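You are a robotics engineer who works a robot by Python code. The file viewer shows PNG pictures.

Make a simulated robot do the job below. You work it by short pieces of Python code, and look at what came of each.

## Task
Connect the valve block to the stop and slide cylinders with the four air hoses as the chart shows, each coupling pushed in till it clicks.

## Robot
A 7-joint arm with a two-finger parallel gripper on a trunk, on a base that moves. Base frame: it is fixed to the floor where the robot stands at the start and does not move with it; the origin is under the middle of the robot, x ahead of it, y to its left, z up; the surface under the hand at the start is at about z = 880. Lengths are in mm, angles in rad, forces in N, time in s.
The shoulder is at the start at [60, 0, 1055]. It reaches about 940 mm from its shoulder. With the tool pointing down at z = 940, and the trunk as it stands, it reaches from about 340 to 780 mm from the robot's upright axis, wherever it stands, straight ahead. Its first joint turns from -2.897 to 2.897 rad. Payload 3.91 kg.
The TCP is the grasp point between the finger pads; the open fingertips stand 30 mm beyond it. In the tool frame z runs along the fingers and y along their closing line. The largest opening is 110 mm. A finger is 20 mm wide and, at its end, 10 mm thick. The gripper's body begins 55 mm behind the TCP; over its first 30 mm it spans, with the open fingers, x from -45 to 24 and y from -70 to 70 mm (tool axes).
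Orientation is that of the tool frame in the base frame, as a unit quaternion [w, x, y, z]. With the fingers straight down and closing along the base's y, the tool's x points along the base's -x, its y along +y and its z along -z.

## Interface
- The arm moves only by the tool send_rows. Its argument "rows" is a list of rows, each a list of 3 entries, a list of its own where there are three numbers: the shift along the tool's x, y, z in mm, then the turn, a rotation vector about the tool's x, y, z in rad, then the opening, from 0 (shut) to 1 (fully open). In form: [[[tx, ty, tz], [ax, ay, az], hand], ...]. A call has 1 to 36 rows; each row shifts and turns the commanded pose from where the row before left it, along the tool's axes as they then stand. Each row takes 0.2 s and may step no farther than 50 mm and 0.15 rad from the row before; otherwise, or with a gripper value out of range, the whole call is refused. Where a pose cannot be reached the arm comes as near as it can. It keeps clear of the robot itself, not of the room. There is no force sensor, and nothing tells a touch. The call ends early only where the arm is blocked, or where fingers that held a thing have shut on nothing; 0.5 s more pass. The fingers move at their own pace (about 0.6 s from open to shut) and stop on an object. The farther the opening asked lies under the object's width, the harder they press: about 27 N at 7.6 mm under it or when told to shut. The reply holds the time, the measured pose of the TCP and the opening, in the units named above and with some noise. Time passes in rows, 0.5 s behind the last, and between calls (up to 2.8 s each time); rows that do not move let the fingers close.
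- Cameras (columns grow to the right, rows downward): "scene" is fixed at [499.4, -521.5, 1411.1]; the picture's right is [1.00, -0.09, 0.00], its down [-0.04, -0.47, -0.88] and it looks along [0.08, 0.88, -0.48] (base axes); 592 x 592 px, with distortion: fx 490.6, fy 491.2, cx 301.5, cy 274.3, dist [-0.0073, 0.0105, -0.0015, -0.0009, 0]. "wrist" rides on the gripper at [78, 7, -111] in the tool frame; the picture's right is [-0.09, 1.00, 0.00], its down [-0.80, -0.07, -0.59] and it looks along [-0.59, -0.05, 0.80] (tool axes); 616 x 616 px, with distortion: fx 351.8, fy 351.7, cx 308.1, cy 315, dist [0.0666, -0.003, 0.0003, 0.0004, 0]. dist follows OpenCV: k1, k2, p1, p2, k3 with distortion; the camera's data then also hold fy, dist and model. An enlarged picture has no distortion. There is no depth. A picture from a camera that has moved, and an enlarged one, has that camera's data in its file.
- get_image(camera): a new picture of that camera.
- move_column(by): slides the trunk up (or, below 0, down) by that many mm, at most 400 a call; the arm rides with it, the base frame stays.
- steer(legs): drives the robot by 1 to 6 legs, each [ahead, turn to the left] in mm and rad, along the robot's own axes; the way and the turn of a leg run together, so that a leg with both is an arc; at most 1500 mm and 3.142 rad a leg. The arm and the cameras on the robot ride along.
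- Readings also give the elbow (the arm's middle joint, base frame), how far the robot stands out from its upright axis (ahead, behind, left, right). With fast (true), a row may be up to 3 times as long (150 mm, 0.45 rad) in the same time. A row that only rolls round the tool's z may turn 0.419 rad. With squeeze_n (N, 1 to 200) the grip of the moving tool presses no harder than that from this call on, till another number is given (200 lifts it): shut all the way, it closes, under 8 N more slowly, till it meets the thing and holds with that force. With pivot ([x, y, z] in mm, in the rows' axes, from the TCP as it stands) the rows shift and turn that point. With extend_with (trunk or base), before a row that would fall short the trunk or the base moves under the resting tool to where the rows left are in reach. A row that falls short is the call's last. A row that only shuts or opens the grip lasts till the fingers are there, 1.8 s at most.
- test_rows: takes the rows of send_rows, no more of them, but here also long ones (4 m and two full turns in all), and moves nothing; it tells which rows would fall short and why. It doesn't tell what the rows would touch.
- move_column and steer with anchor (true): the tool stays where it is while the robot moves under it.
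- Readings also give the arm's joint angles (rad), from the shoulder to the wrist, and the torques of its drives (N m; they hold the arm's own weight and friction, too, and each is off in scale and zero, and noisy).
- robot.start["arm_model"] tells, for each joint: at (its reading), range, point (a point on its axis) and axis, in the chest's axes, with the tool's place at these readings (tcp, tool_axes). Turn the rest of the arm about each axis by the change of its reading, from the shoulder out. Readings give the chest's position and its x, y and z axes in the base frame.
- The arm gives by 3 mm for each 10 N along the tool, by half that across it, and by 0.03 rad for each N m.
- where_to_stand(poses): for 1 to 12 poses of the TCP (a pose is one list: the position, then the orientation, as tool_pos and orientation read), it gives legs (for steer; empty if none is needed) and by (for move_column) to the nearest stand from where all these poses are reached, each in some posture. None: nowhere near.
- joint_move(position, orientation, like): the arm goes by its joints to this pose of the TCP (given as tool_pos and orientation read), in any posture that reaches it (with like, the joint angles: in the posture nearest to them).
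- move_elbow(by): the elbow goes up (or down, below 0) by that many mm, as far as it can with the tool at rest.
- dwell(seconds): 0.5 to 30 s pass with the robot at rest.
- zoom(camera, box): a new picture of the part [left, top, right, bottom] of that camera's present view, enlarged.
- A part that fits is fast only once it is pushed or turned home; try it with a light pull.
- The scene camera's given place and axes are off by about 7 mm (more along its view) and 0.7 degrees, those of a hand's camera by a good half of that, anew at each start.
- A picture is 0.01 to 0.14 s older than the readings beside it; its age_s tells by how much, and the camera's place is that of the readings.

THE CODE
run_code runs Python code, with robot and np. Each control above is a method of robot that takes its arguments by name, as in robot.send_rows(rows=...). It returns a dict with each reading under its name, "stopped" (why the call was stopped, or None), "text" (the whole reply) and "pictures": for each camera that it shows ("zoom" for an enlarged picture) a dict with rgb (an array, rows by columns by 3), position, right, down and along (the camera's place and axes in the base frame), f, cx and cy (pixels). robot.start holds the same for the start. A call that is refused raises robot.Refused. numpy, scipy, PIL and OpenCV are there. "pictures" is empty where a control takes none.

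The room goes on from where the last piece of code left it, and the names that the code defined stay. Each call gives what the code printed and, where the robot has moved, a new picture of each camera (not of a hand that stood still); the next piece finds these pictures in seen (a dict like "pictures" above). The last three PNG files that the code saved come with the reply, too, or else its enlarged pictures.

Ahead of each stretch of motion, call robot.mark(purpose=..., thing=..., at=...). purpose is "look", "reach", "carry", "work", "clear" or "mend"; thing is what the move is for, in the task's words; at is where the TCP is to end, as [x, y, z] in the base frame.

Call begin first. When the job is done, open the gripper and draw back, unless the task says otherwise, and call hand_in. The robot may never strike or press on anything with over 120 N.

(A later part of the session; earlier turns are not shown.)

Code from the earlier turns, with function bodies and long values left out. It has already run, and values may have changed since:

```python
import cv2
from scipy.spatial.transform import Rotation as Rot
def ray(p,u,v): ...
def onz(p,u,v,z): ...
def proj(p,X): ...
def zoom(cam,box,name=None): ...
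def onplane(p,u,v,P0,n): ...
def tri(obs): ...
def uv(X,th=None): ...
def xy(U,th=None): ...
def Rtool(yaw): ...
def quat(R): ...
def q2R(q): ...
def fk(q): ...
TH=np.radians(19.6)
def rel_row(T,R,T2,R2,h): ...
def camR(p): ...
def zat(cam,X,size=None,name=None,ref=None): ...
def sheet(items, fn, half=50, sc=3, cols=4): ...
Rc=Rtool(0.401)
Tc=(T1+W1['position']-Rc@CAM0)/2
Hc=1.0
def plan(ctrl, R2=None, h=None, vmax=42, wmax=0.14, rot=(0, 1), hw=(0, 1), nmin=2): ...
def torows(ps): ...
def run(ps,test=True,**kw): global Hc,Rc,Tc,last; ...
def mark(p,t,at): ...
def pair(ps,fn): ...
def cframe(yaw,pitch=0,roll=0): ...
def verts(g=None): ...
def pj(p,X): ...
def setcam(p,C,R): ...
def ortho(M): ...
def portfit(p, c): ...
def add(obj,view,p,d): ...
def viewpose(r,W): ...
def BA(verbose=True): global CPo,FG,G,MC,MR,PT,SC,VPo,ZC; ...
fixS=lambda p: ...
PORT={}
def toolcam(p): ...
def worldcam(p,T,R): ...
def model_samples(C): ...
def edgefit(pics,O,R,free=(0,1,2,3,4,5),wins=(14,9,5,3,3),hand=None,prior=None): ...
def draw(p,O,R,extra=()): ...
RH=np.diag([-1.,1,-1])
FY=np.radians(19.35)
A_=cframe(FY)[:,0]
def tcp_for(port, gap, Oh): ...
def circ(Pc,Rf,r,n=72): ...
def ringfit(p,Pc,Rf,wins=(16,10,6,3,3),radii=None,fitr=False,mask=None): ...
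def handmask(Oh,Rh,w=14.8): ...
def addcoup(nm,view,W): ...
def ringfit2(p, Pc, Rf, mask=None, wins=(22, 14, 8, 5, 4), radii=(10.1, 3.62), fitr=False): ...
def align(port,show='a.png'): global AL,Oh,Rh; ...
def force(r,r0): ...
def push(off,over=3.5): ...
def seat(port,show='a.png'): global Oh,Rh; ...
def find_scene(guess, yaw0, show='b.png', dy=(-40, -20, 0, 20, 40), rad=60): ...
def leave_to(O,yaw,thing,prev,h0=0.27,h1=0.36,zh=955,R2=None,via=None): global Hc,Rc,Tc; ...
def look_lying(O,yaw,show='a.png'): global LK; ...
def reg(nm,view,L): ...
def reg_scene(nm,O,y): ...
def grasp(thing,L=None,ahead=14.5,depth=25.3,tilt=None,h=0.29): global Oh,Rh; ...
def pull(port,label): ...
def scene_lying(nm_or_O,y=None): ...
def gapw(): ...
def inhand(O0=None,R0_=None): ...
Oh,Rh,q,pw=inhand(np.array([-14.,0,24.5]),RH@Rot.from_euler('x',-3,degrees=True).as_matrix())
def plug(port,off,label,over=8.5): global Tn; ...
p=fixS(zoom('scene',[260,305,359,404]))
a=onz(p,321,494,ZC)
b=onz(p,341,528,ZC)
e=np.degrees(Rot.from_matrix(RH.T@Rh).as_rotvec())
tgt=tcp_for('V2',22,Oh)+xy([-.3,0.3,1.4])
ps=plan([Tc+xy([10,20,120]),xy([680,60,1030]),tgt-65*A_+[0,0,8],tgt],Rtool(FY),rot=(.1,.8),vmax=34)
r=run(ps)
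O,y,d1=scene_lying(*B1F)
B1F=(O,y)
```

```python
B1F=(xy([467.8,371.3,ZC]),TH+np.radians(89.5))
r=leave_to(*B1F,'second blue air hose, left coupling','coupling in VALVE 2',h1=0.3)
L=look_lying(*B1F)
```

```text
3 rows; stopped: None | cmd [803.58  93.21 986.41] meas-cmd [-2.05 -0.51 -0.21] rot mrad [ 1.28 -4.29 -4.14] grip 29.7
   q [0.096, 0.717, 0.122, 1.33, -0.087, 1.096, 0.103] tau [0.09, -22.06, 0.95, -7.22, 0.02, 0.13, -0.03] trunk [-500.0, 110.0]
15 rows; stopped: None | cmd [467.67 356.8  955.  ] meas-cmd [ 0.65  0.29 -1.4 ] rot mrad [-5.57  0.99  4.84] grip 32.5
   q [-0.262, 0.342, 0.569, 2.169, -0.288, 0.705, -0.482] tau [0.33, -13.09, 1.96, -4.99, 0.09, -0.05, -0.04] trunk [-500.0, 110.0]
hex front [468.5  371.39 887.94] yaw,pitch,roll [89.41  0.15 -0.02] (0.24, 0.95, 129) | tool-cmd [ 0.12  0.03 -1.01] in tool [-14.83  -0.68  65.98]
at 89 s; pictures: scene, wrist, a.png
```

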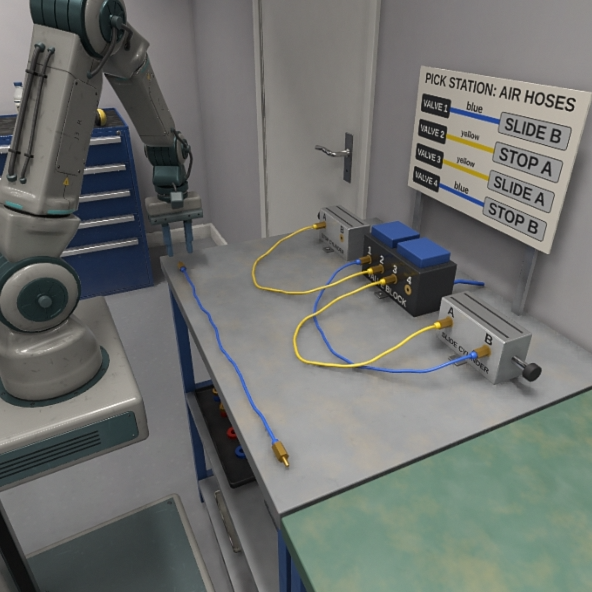

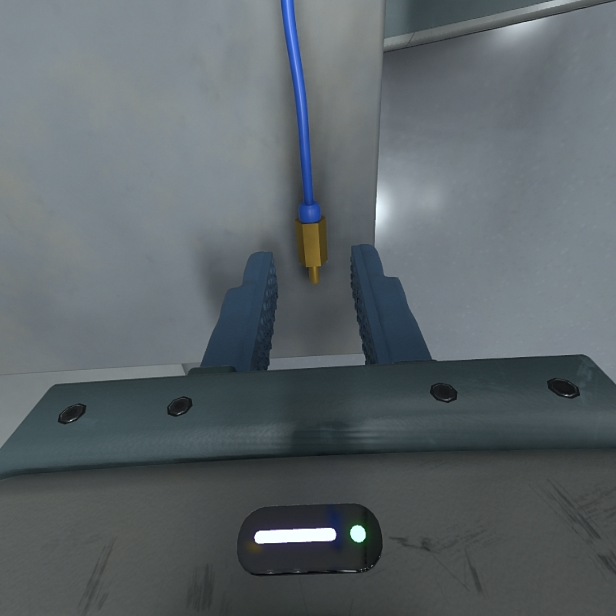

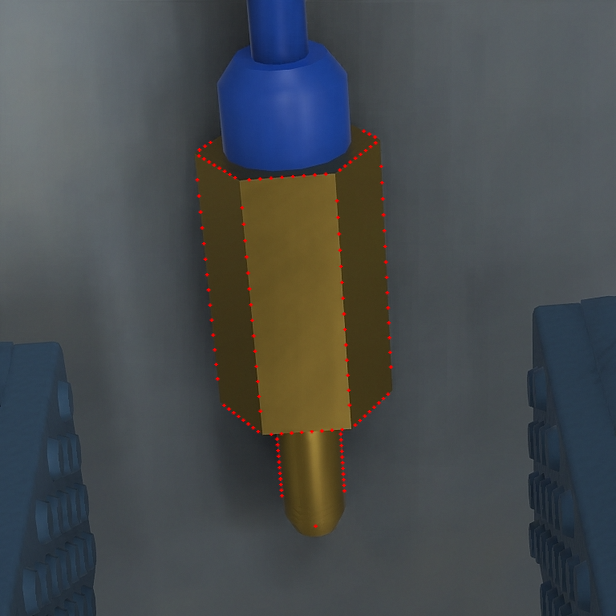

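```python
r=grasp('second blue air hose, left coupling',ahead=14.2,depth=24.8,h=0.27)
e=np.degrees(Rot.from_matrix(RH.T@Rh).as_rotvec());assert 13<r['gripper_width']<16 and abs(e[1])<1.5 and Oh[0]<-12.5 and Oh[2]<27.5
tgt=tcp_for('STB',22,Oh)+xy([-.5,0,1.7])
mark('carry','blue air hose coupling to STOP B',tcp_for('STB',0,Oh))
ps=plan([Tc+xy([10,-5,100]),xy([620,310,1020]),tgt-70*A_+[0,0,8],tgt],Rtool(FY),rot=(.1,.88),vmax=34)
r=run(ps);r0=r
align('STB','b.png')
```

```text
5 rows; stopped: None | cmd [468.24 357.15 913.76] meas-cmd [-0.28 -1.1   0.84] rot mrad [-1.88 -2.71 -2.16] grip 14.5
   q [-0.314, 0.424, 0.508, 2.201, -0.368, 0.592, -0.401] tau [0.01, -13.75, 1.92, -4.63, 0.0, 0.01, -0.06] trunk [-500.0, 110.0]
in hand [-15.    -0.11  25.63] [ 0.69  0.66 -0.39] (0.23, 0.89, 95)
16 rows; stopped: None | cmd [794.2  263.43 957.14] meas-cmd [-0.47 -1.3  -1.94] rot mrad [-2.31 -1.63 -0.19] grip 14.5
   q [-0.185, 0.813, 0.119, 1.246, -0.099, 1.089, 0.375] tau [-0.32, -23.94, 1.07, -6.77, -0.03, -0.05, -0.04] trunk [-500.0, 110.0]
in hand [-14.98   0.01  25.63] [0.67 0.65 0.1 ] (0.22, 0.95, 95)
port from hex front (ahead,left,up): readings [23.2   1.58  0.18] | ring size [24.74  1.05 -2.27] (0.75, 0.67, 173)
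  ray+readings [22.89  1.1  -0.07]
  ray+scene [22.62  1.11  0.25] (0.23, 0.88, 32) px/mm 2.04 miss px [-2.37  2.2 ]
  coupling axis against the face normal, deg (roll,pitch down,yaw) [0.6  0.58 0.11]
at 94 s; pictures: scene, wrist, a.png, b.png
```

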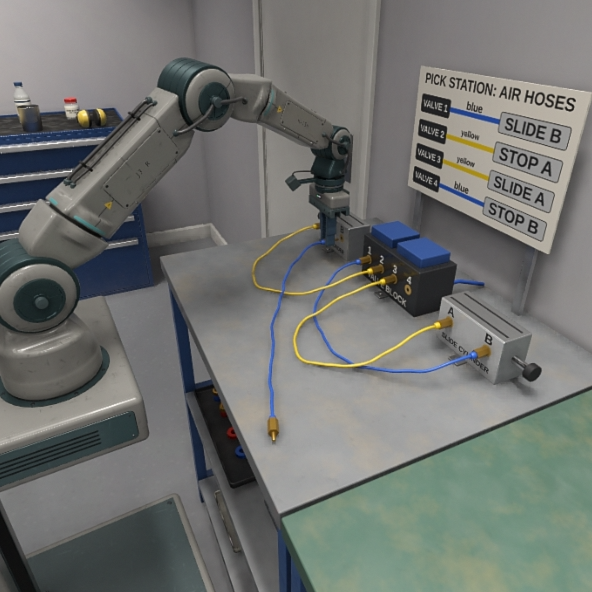

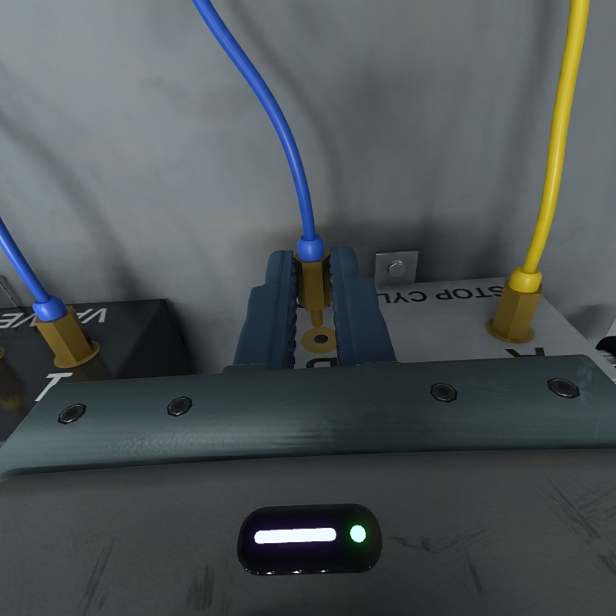

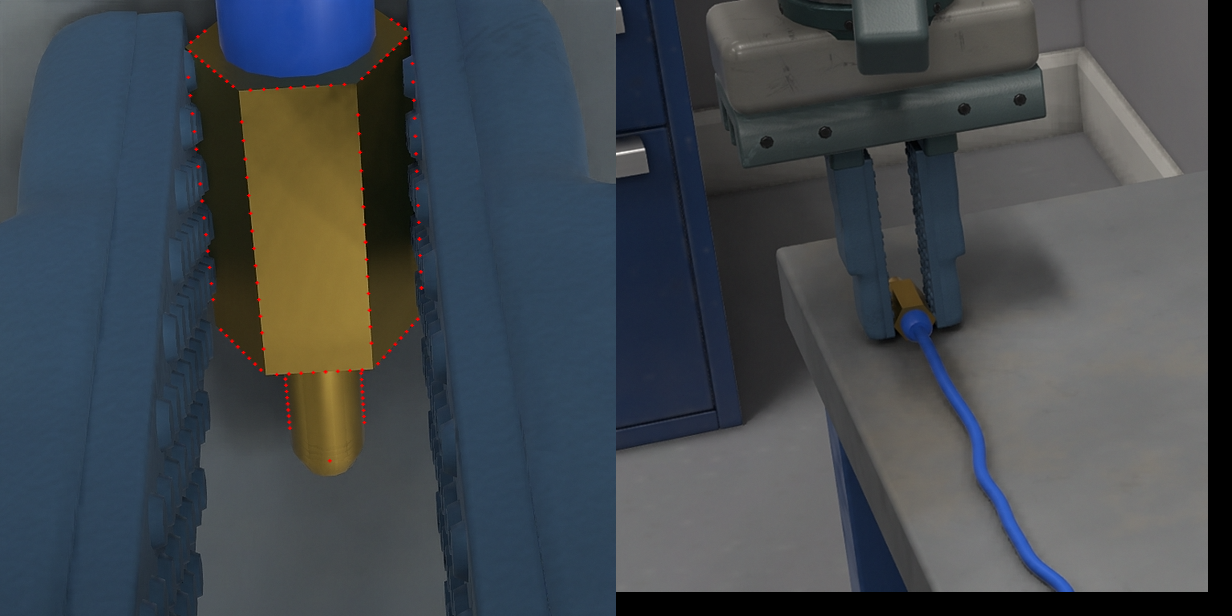

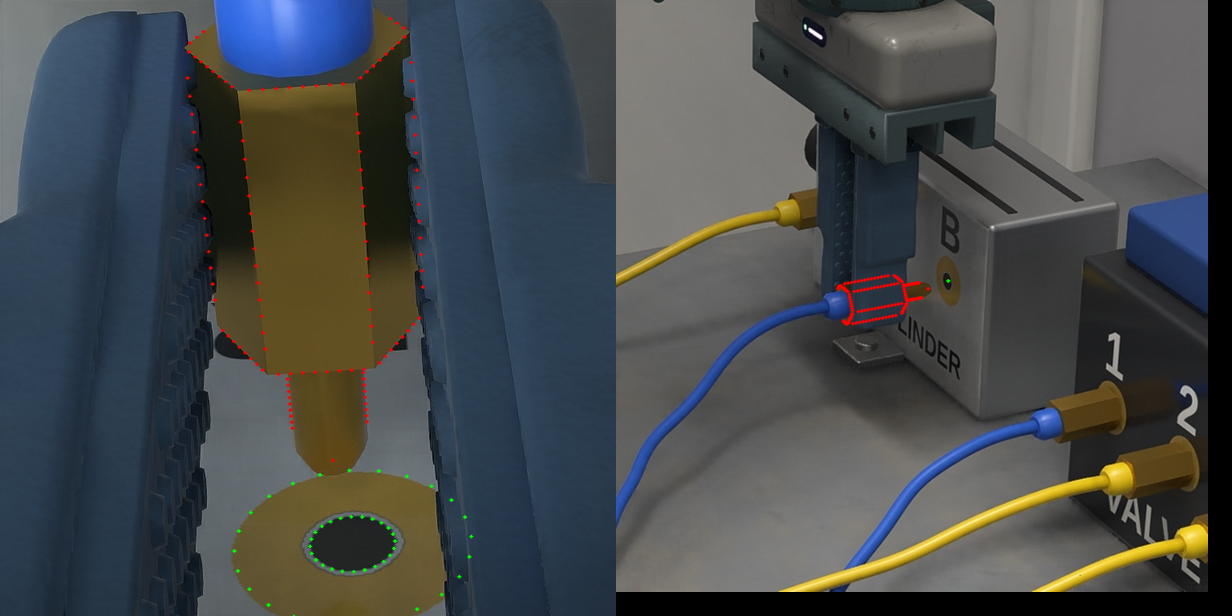

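```python
plug('STB',[23.0,1.1,.1],'blue air hose coupling in STOP B')
p=fixS(zoom('scene',[225,370,324,469]));pair([p],'c.png')
```

```text
11 rows; stopped: None | cmd [825.7  264.4  957.24] meas-cmd [-7.95  0.22 -1.44] rot mrad [-6.75 19.45 -0.19] grip 14.5
   q [-0.185, 0.902, 0.115, 1.072, -0.098, 1.196, 0.358] tau [1.59, -25.71, -0.01, -13.64, -0.79, -4.59, -0.14] trunk [-500.0, 110.0]
force [20.94  3.66 -1.09]
in hand [-14.6   -0.12  25.62] [ 0.83 -0.18 -0.28] (0.24, 1.0, 72)
port from hex front by readings [ 0.51 -0.43 -0.47]
gap by scene 1.62 (0.58, 0.71, 34)
gap by ring -0.15 contrast 24.2
3 rows; stopped: None | cmd [814.38 264.45 957.24] meas-cmd [ 3.05 -1.63 -1.54] rot mrad [-1.03 -5.91 -0.19] grip 14.5
   q [-0.185, 0.871, 0.115, 1.131, -0.099, 1.14, 0.363] tau [-1.76, -25.25, 1.63, -5.49, 0.37, 1.53, 0.04] trunk [-500.0, 110.0]
force [-7.16 -0.42  3.35]
in hand [-14.31  -0.09  25.26] [ 0.9  -0.62 -0.25] (0.0, 1.0, 72)
port from hex front by readings [ 0.19  0.47 -0.71]
gap by scene 1.45 (0.65, 0.8, 35)
gap by ring 0.35 contrast 27.6
at 98 s; pictures: scene, wrist, b.png, a.png, c.png
```

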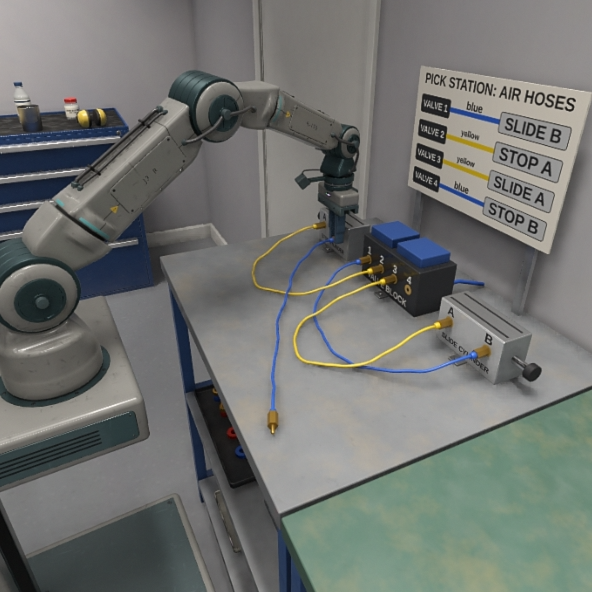

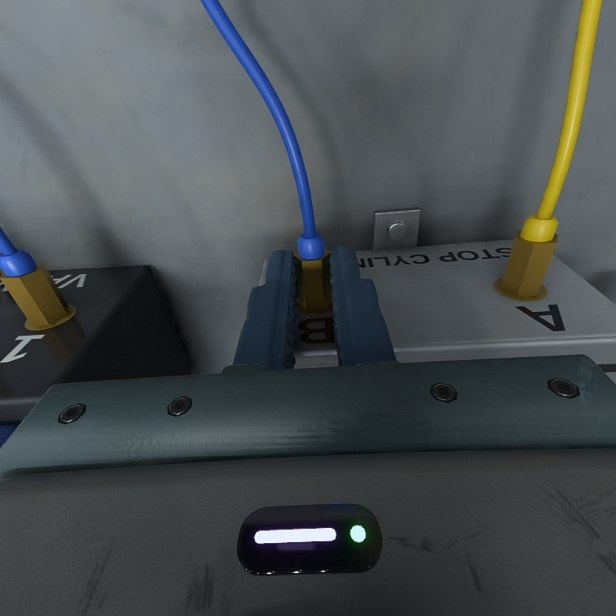

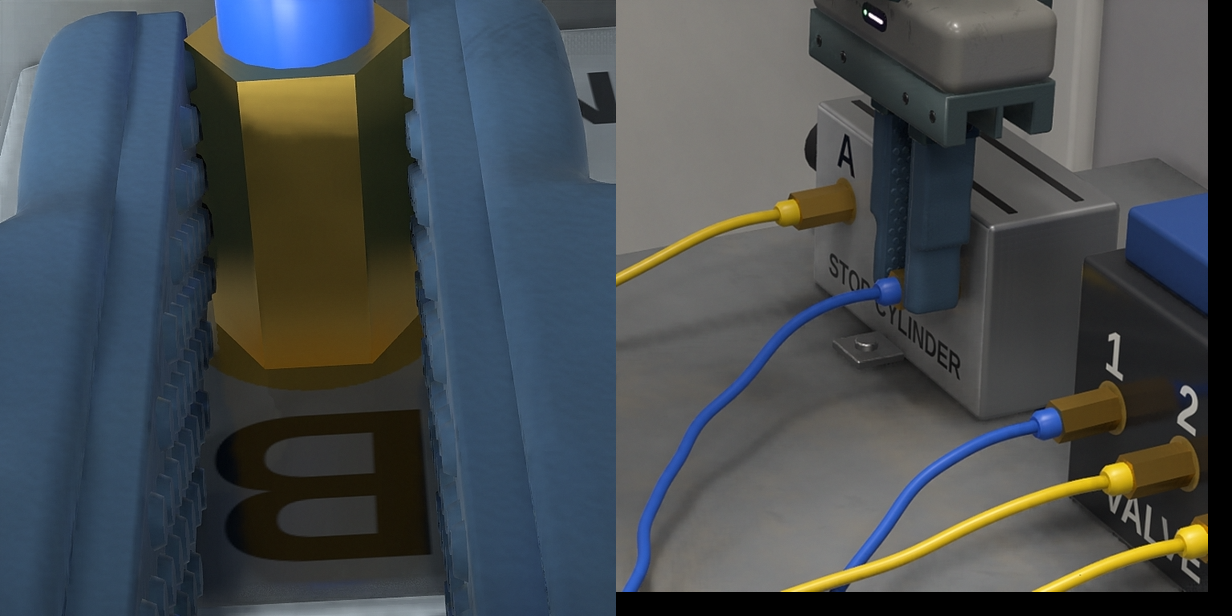

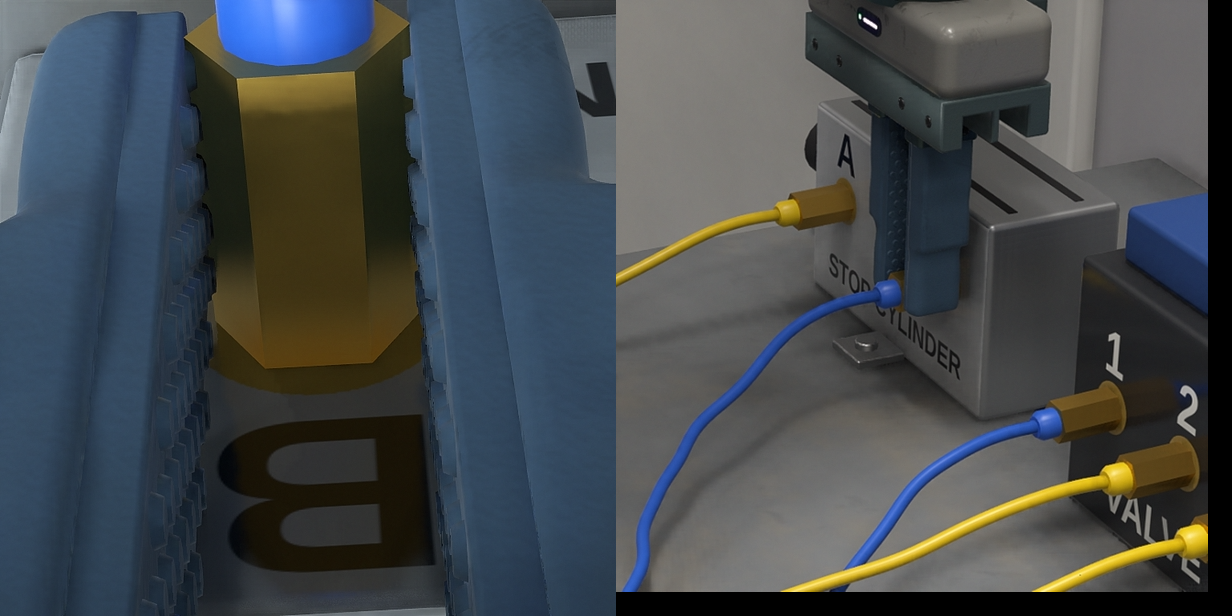

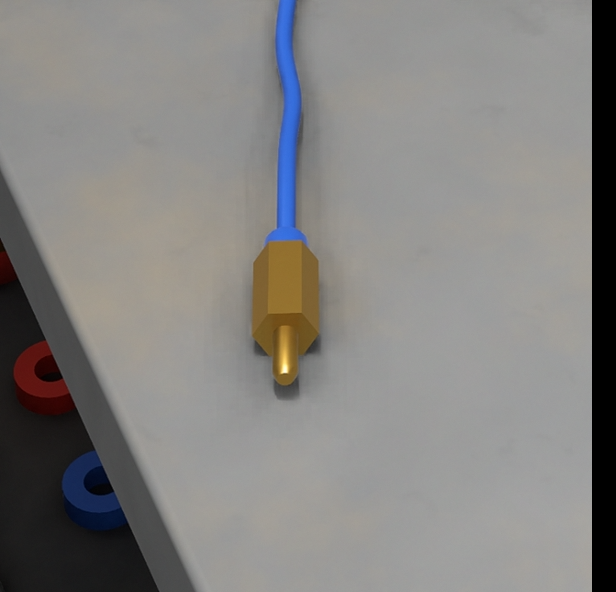

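```python
a=onz(p,286,335,ZC);b=onz(p,285.5,379,ZC);O,y,dr=scene_lying(a,np.arctan2(*(b-a)[1::-1]));NX=(O,y)
r=leave_to(O,y,'second blue air hose, right coupling','coupling in STOP B',h1=0.3)
L=look_lying(O,y)
def check(port):
    p=fixS(zat('scene',PORT[port]-15*A_));best=None
    for g in (0,1,2):
        O,R,q=edgefit([p],PORT[port]-g*A_,cframe(FY),free=(0,2,3,4),wins=(4,3,2,2))
        if best is None or q[1]-q[0]>best[2][1]-best[2][0]: best=(O,R,q)
    O,R,q=best;print(port,'port from hex front',cframe(FY).T@(PORT[port]-O),np.degrees(Rot.from_matrix(cframe(FY).T@R).as_rotvec()),q);return (p,pj(p,PORT[port]-12*A_),port)
```

```text
scene [ 470.32 -181.42  886.64] -112.6 (0.24, 0.99, 151)
3 rows; stopped: None | cmd [806.38 264.48 985.24] meas-cmd [-0.86 -2.3  -1.44] rot mrad [0.   0.   1.78] grip 29.5
   q [-0.183, 0.815, 0.12, 1.152, -0.091, 1.18, 0.361] tau [0.22, -23.33, 1.02, -7.39, 0.02, 0.13, -0.04] trunk [-500.0, 110.0]
18 rows; stopped: None | cmd [ 475.88 -168.03  955.  ] meas-cmd [-1.27 -0.65 -0.8 ] rot mrad [2.85 3.45 1.24] grip 32.4
   q [0.365, 0.26, -0.447, 2.255, 0.183, 0.661, 1.079] tau [-0.78, -11.62, -0.99, -4.81, -0.04, -0.05, 0.02] trunk [-500.0, 110.0]
hex front [ 470.65 -181.27  887.63] yaw,pitch,roll [-112.71    0.04    0.08] (0.23, 0.98, 131) | tool-cmd [-1.67 -0.58 -0.65] in tool [-13.08   1.74  66.72]
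at 103 s; pictures: scene, wrist, a.png
```

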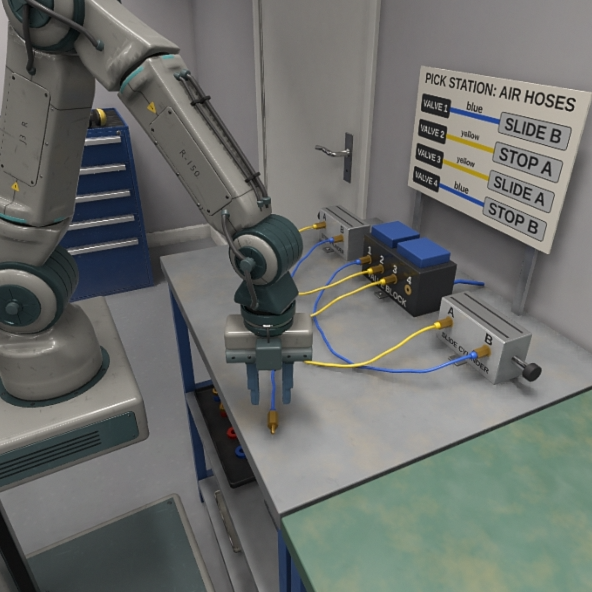

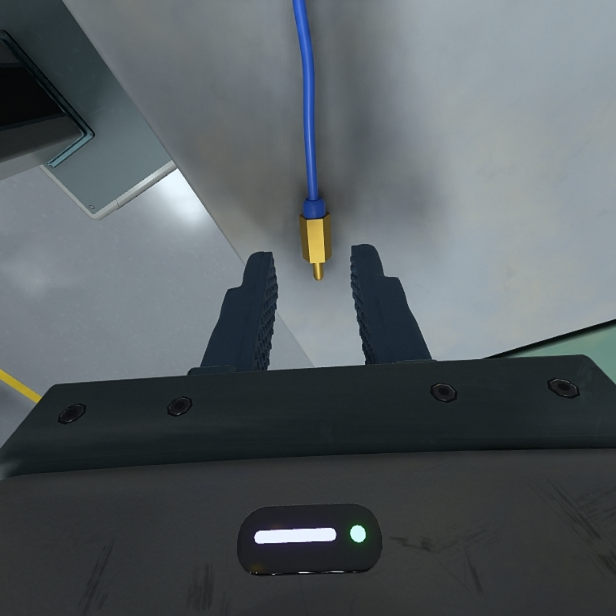

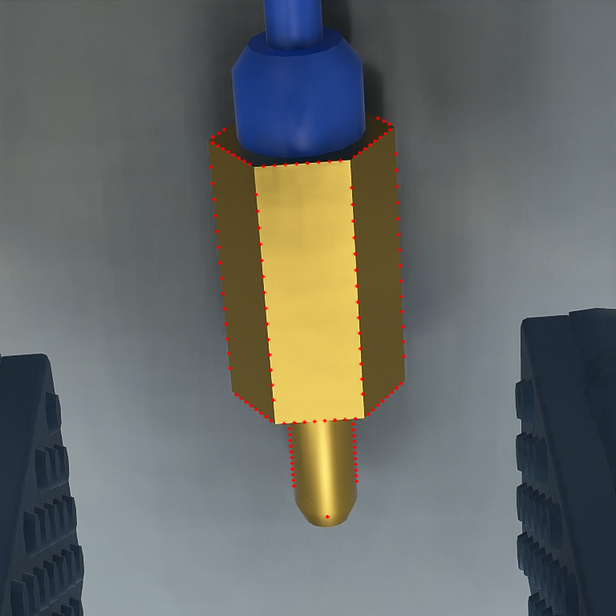

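```python
sheet([check(k) for k in ('STA','STB','V1','V2','V3','SLA','SLB')],'c.png',half=65,sc=3)
r=grasp('second blue air hose, right coupling',ahead=14.0,depth=25.0,h=0.27)
e=np.degrees(Rot.from_matrix(RH.T@Rh).as_rotvec());assert 13<r['gripper_width']<16 and abs(e[1])<1.5 and Oh[0]<-12.5 and Oh[2]<27.5
tgt=tcp_for('V4',22,Oh)+xy([0,0.5,1.6])
mark('carry','blue air hose coupling to VALVE 4',tcp_for('V4',0,Oh))
ps=plan([Tc+xy([25,30,120]),xy([650,-40,1030]),tgt-65*A_+[0,0,8],tgt],Rtool(FY),rot=(.1,.82),vmax=34)
r=run(ps);r0=r
align('V4','b.png')
```

```text
STA port from hex front [-0.01 -0.    0.21] [-0.16 -1.25 -0.01] (0.18, 0.73, 112)
STB port from hex front [ 0.17 -0.    0.18] [ 0.92 -1.49 -0.  ] (0.06, 0.75, 99)
V1 port from hex front [ 0.33 -0.    0.03] [ 3.62 -1.86 -0.  ] (0.21, 0.77, 108)
V2 port from hex front [0.12 0.   0.06] [-0.39 -0.65 -0.  ] (0.23, 0.86, 102)
V3 port from hex front [0.18 0.   0.34] [-0.78 -1.56  0.  ] (0.23, 0.89, 109)
SLA port from hex front [ 0.13 -0.    0.02] [-0.78 -0.75  0.  ] (0.03, 0.87, 109)
SLB port from hex front [ 0.54  0.   -0.16] [-4.48 -1.29 -0.  ] (0.01, 0.96, 114)
5 rows; stopped: None | cmd [ 477.72 -167.78  913.28] meas-cmd [-1.93 -0.58 -1.48] rot mrad [-0.73 -2.62 -2.8 ] grip 14.1
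   q [0.41, 0.358, -0.4, 2.286, 0.272, 0.536, 1.007] tau [0.0, -13.11, -0.86, -4.33, -0.01, -0.02, -0.02] trunk [-500.0, 110.0]
in hand [-13.54  -0.14  24.44] [-0.52 -0.31 -0.45] (0.02, 0.95, 87)
19 rows; stopped: None | cmd [793.65  -3.27 955.85] meas-cmd [-0.3  -0.37 -3.25] rot mrad [-0.69 -3.94 -0.19] grip 14.1
   q [0.197, 0.74, 0.026, 1.384, -0.023, 1.014, -0.103] tau [-0.04, -22.08, 0.47, -6.94, 0.03, -0.03, -0.03] trunk [-500.0, 110.0]
in hand [-13.48  -0.15  24.41] [-0.64 -0.25 -0.48] (0.2, 1.0, 90)
port from hex front (ahead,left,up): readings [22.36 -0.09  1.14] | ring size [22.98 -0.04 -0.54] (0.77, 0.59, 177)
  ray+readings [21.9  -0.    0.74]
  ray+scene [21.79  0.    0.87] (0.84, 0.59, 44) px/mm 2.2 miss px [-2.92  2.61]
  coupling axis against the face normal, deg (roll,pitch down,yaw) [-0.69 -0.5  -0.48]
at 109 s; pictures: scene, wrist, c.png, a.png, b.png
```

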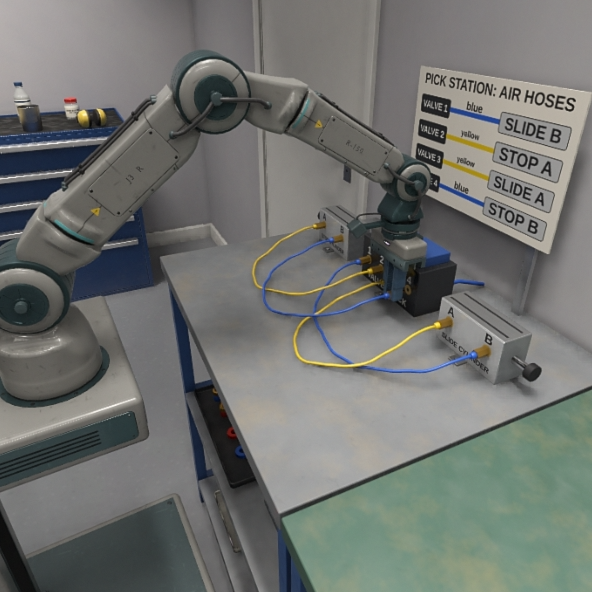

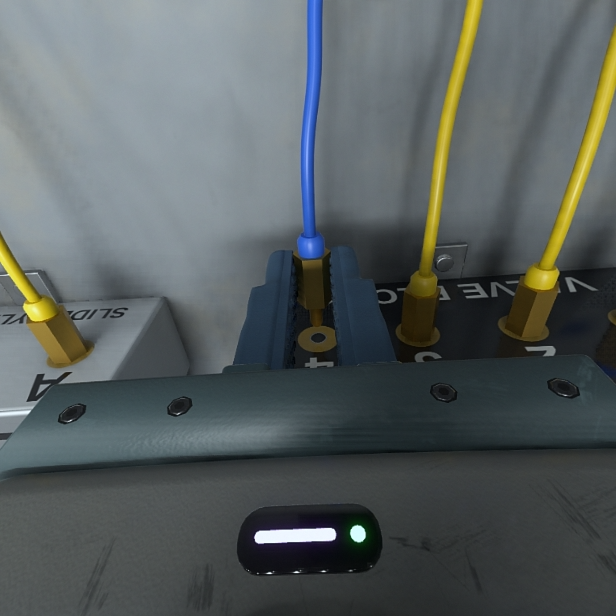

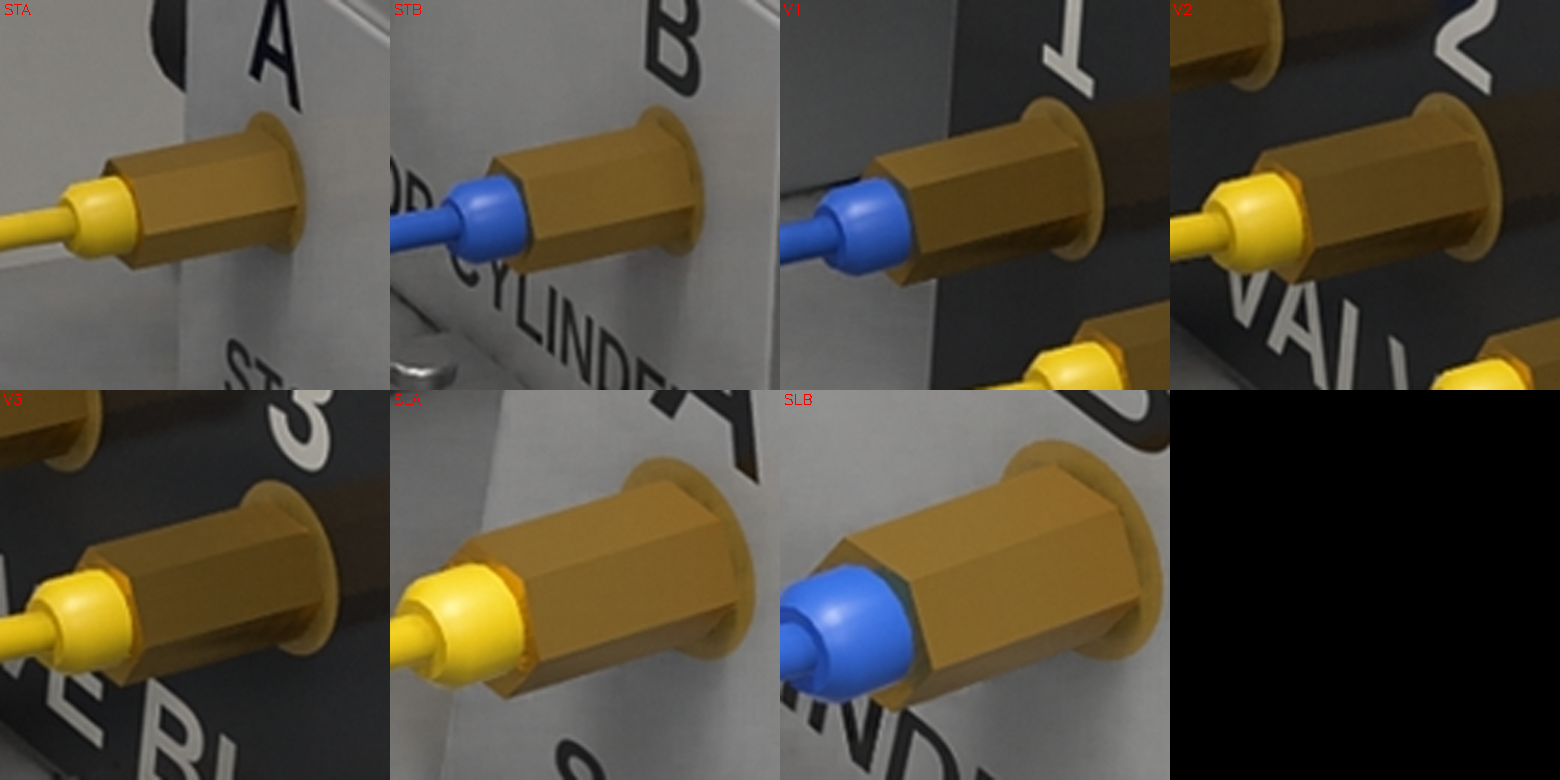

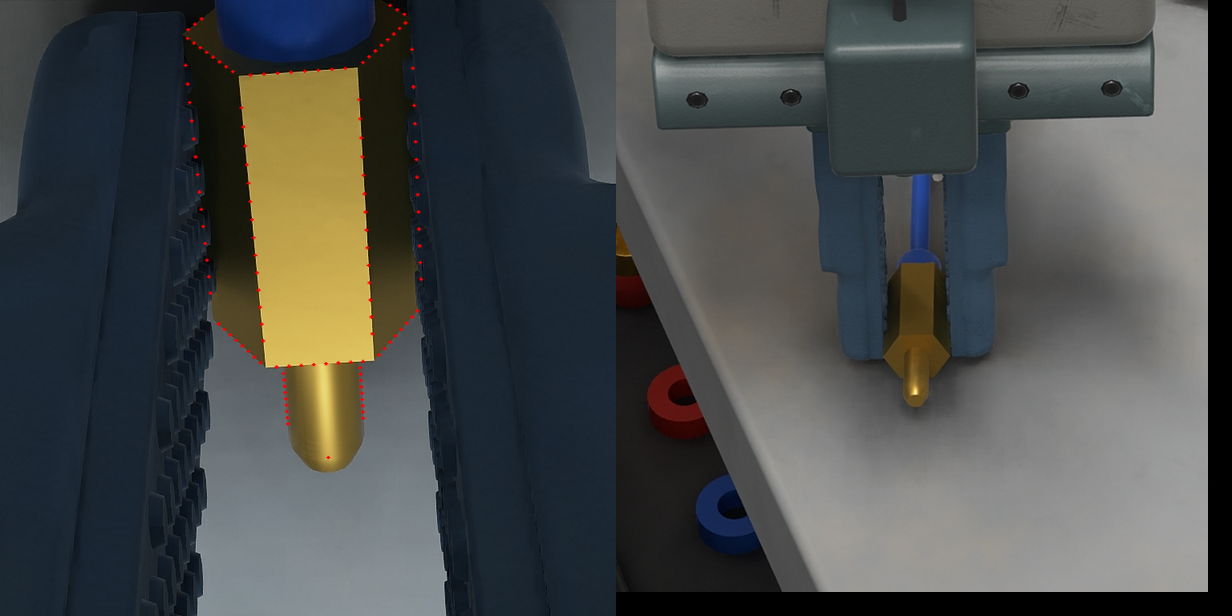

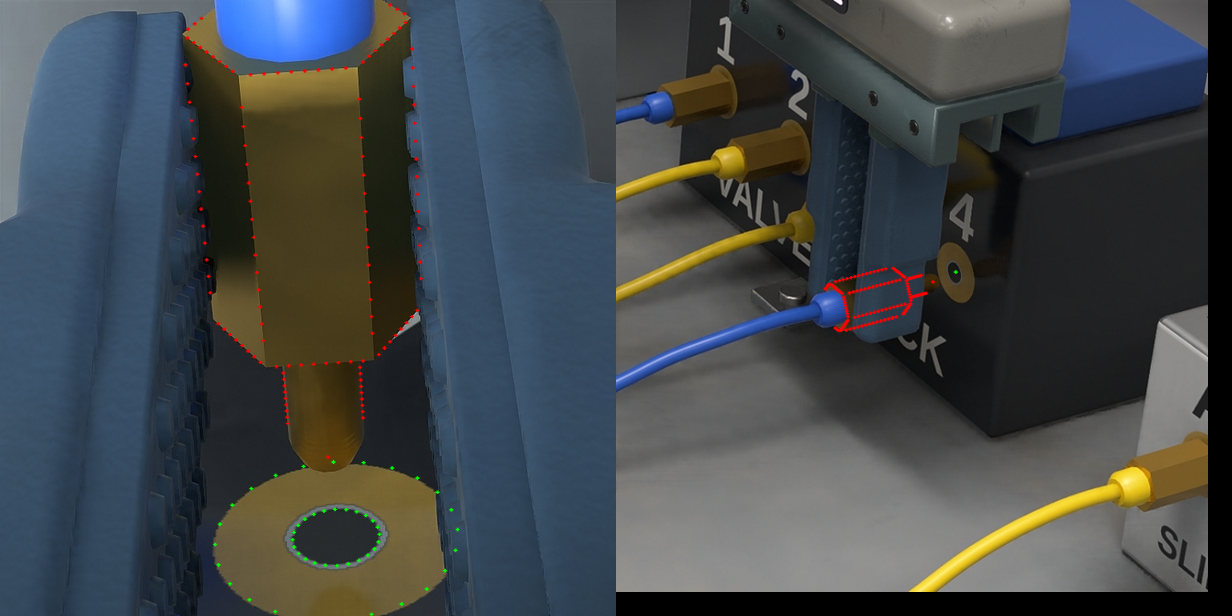

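```python
plug('V4',[22.1,.1,.5],'blue air hose coupling in VALVE 4')
```

```text
11 rows; stopped: None | cmd [824.25  -3.3  956.35] meas-cmd [-7.04 -0.98 -0.65] rot mrad [ 0.44 14.13 -2.16] grip 14.1
   q [0.19, 0.815, 0.026, 1.241, -0.023, 1.103, -0.098] tau [-1.27, -24.27, 0.85, -12.56, 0.21, -3.85, 0.0] trunk [-500.0, 110.0]
force [15.96 -0.46  0.22]
in hand [-13.48  -0.05  24.6 ] [-0.53 -0.02 -0.12] (0.24, 0.99, 71)
port from hex front by readings [-0.02  0.71 -1.33]
gap by scene 1.51 (0.61, 0.74, 43)
gap by ring -0.25 contrast 15.0
3 rows; stopped: None | cmd [812.55  -3.25 956.35] meas-cmd [ 3.54  0.   -1.85] rot mrad [-1.72 -9.85 -2.16] grip 14.1
   q [0.194, 0.787, 0.026, 1.29, -0.023, 1.054, -0.099] tau [0.63, -23.42, 0.37, -4.34, -0.01, 2.29, -0.07] trunk [-500.0, 110.0]
force [-10.66   0.6    4.22]
in hand [-13.39  -0.06  24.38] [-0.58 -0.14 -0.13] (0.04, 0.99, 73)
port from hex front by readings [ 0.17 -0.34 -0.6 ]
gap by scene 1.61 (0.5, 0.77, 43)
gap by ring 0.2 contrast 16.1
at 112 s; pictures: scene, wrist, b.png, a.png
```

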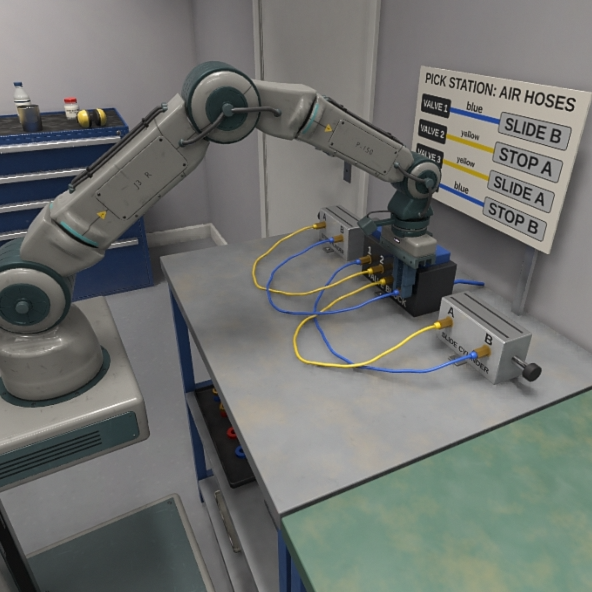

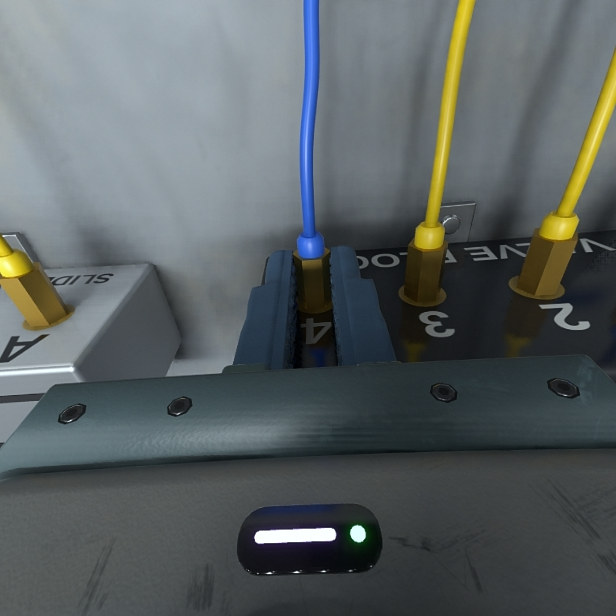

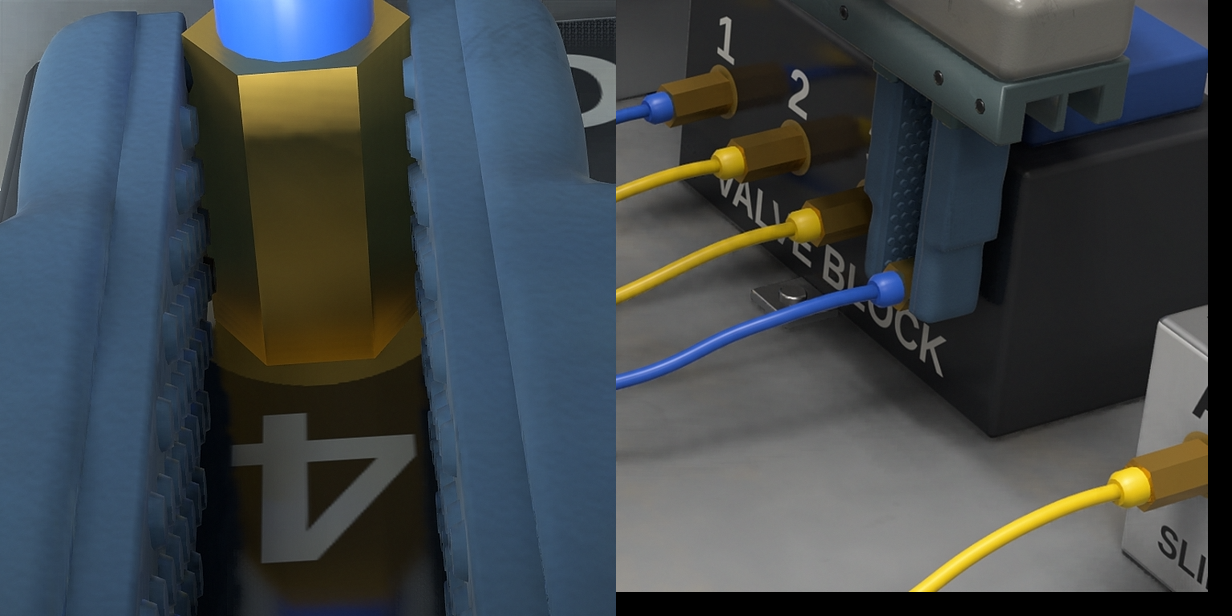

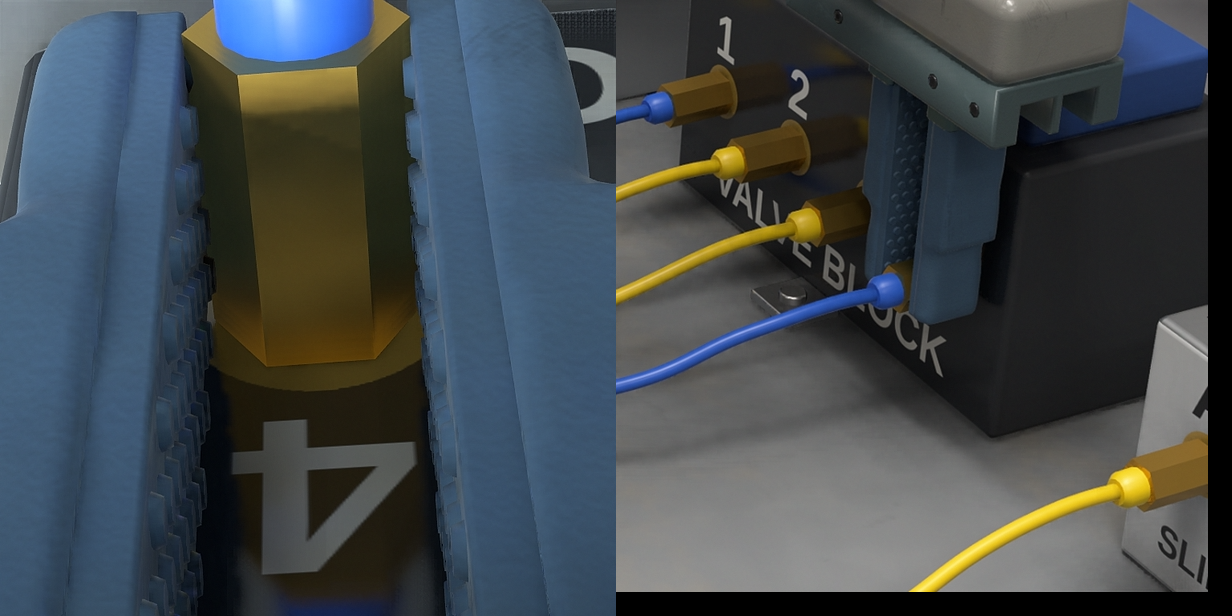

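```python
end=xy([640,0,1140]);mark('clear','coupling in VALVE 4',end)
ps=[(Tc,Rc,.27),(Tc+[0,0,10]-A_,Rc,.27)];sv_=(Tc,Hc);Tc,Hc=ps[-1][0],.27
ps+=plan([Tc+[0,0,90]-10*A_,end],Rc,1.0,hw=(.2,.9));Tc,Hc=sv_
r=run(ps)
sheet([check(k) for k in ('STA','STB','V1','V2','V3','V4','SLA','SLB')],'c.png',half=65,sc=3)
pair([zoom('scene',[235,150,535,450])],'a.png')
```

```text
10 rows; stopped: None | cmd [ 640.    0. 1140.] meas-cmd [-1.42 -0.65 -0.5 ] rot mrad [ 1.97 -0.34 -2.16] grip 110.1
   q [0.234, 0.182, 0.019, 1.717, -0.003, 1.241, -0.15] tau [-0.23, -13.27, 0.39, -7.37, -0.04, 0.13, -0.04] trunk [-500.0, 110.0]
STA port from hex front [ 0.07 -0.    0.16] [ 0.21 -1.43 -0.  ] (0.21, 0.67, 99)
STB port from hex front [0.67 0.   0.08] [ 1.32 -1.72 -0.01] (0.3, 0.85, 87)
V1 port from hex front [ 0.31 -0.    0.03] [ 3.71 -1.86 -0.  ] (0.24, 0.75, 107)
V2 port from hex front [0.1  0.   0.06] [-0.39 -0.66 -0.  ] (0.23, 0.84, 106)
V3 port from hex front [0.15 0.   0.36] [-0.56 -1.38 -0.01] (0.2, 0.9, 112)
V4 port from hex front [ 1.43 -0.    0.12] [-0.13 -1.78  0.  ] (0.28, 0.74, 96)
SLA port from hex front [0.14 0.   0.03] [-0.75 -0.7  -0.  ] (0.02, 0.87, 109)
SLB port from hex front [ 0.54  0.   -0.14] [-4.56 -1.24 -0.01] (0.03, 0.96, 114)
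at 115 s; pictures: scene, wrist, c.png, a.png
```

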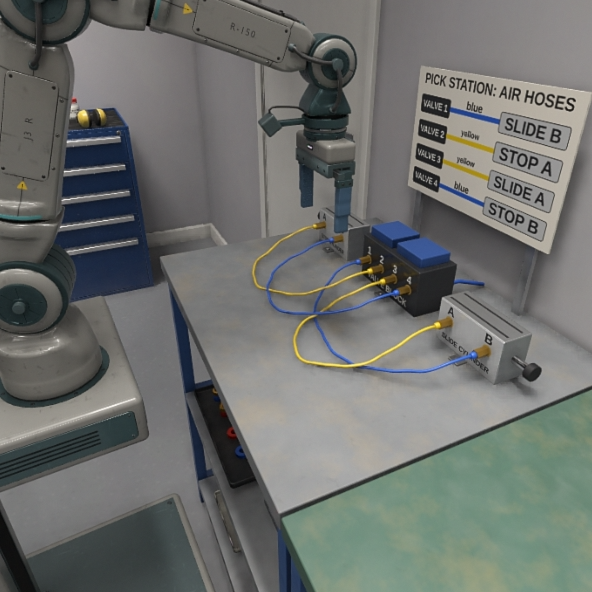

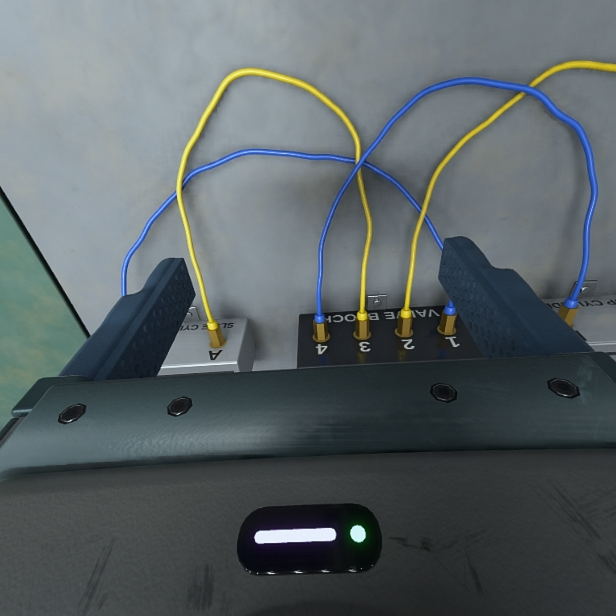

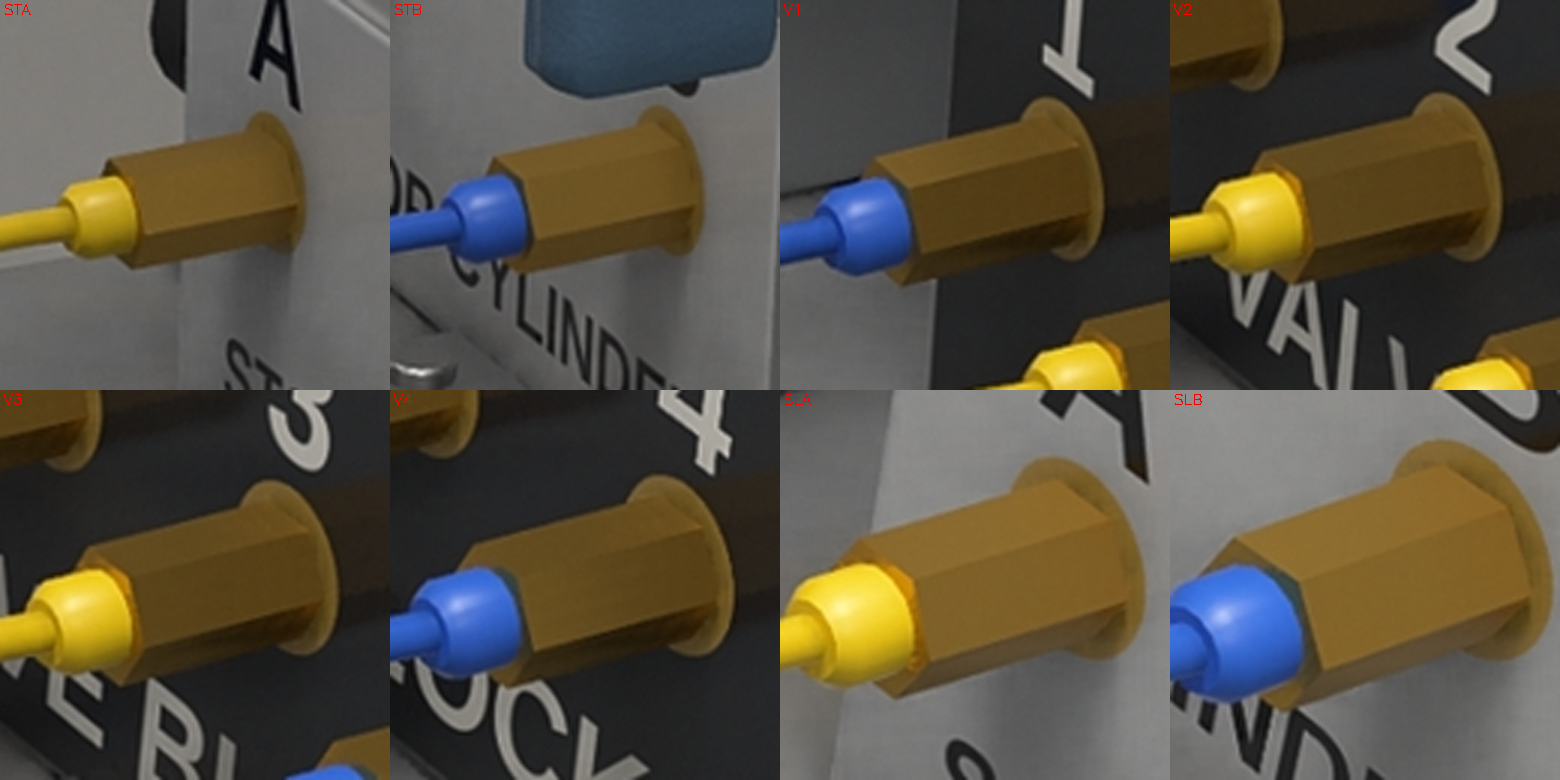

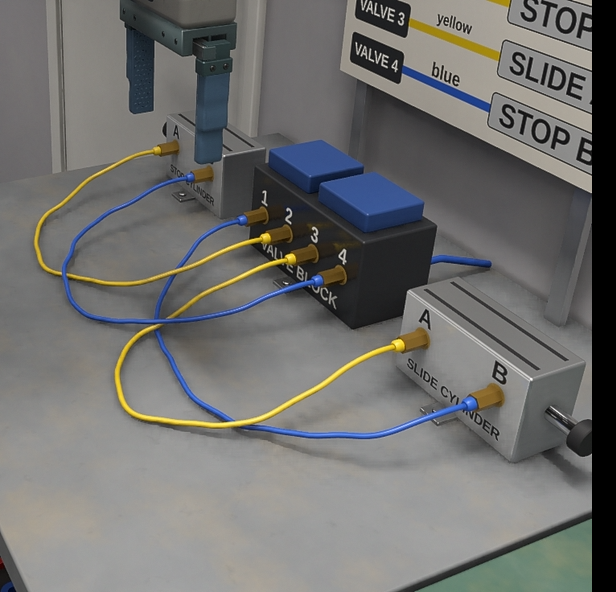

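```python
for port in ('V3','V4','STB'):
    p=fixS(zat('scene',PORT[port]-15*A_))
    for g in (0,.5,1.4):
        O,R,q=edgefit([p],PORT[port]-g*A_-[0,0,.15],cframe(FY,np.radians(1.4)),free=(0,2,3,4),wins=(1.5,1.5,1.5));print(port,g,(cframe(FY).T@(PORT[port]-O)),q)
p=fixS(zat('scene',PORT['V4']-15*A_));R=cframe(FY,np.radians(1.4));its=[]
for g in (.2,1.43):
    q=dict(p);im=cv2.resize(p['rgb'],None,fx=5,fy=5,interpolation=cv2.INTER_CUBIC)
    for k in ('F1','F2','F3','B1','B2','B3','B4'):
        a=pj(p,PORT['V4']-g*A_-[0,0,.15]+R@verts()[k])*5+2;cv2.circle(im,(int(a[0]),int(a[1])),3,(255,0,0),-1)
    q['rgb']=im;its.append((q,pj(p,PORT['V4']-12*A_)*5,'gap %.1f'%g))
sheet(its,'a.png',half=300,sc=1,cols=2)
pair([zoom('wrist',[290,270,393,373])],'b.png')
```

```text
V3 0 [0.13 0.   0.32] (0.07, 0.97, 105)
V3 0.5 [0.17 0.   0.33] (0.09, 0.97, 105)
V3 1.4 [0.77 0.   0.23] (0.31, 0.94, 104)
V4 0 [ 0.28 -0.    0.16] (0.28, 0.88, 99)
V4 0.5 [ 0.34 -0.    0.12] (0.31, 0.82, 101)
V4 1.4 [1.63 0.   0.22] (0.24, 0.86, 88)
STB 0 [ 0.09 -0.    0.25] (0.19, 0.87, 97)
STB 0.5 [0.31 0.   0.14] (0.06, 0.84, 91)
STB 1.4 [1.31 0.   0.13] (0.22, 0.87, 85)
at 115 s; pictures: a.png, b.png
```

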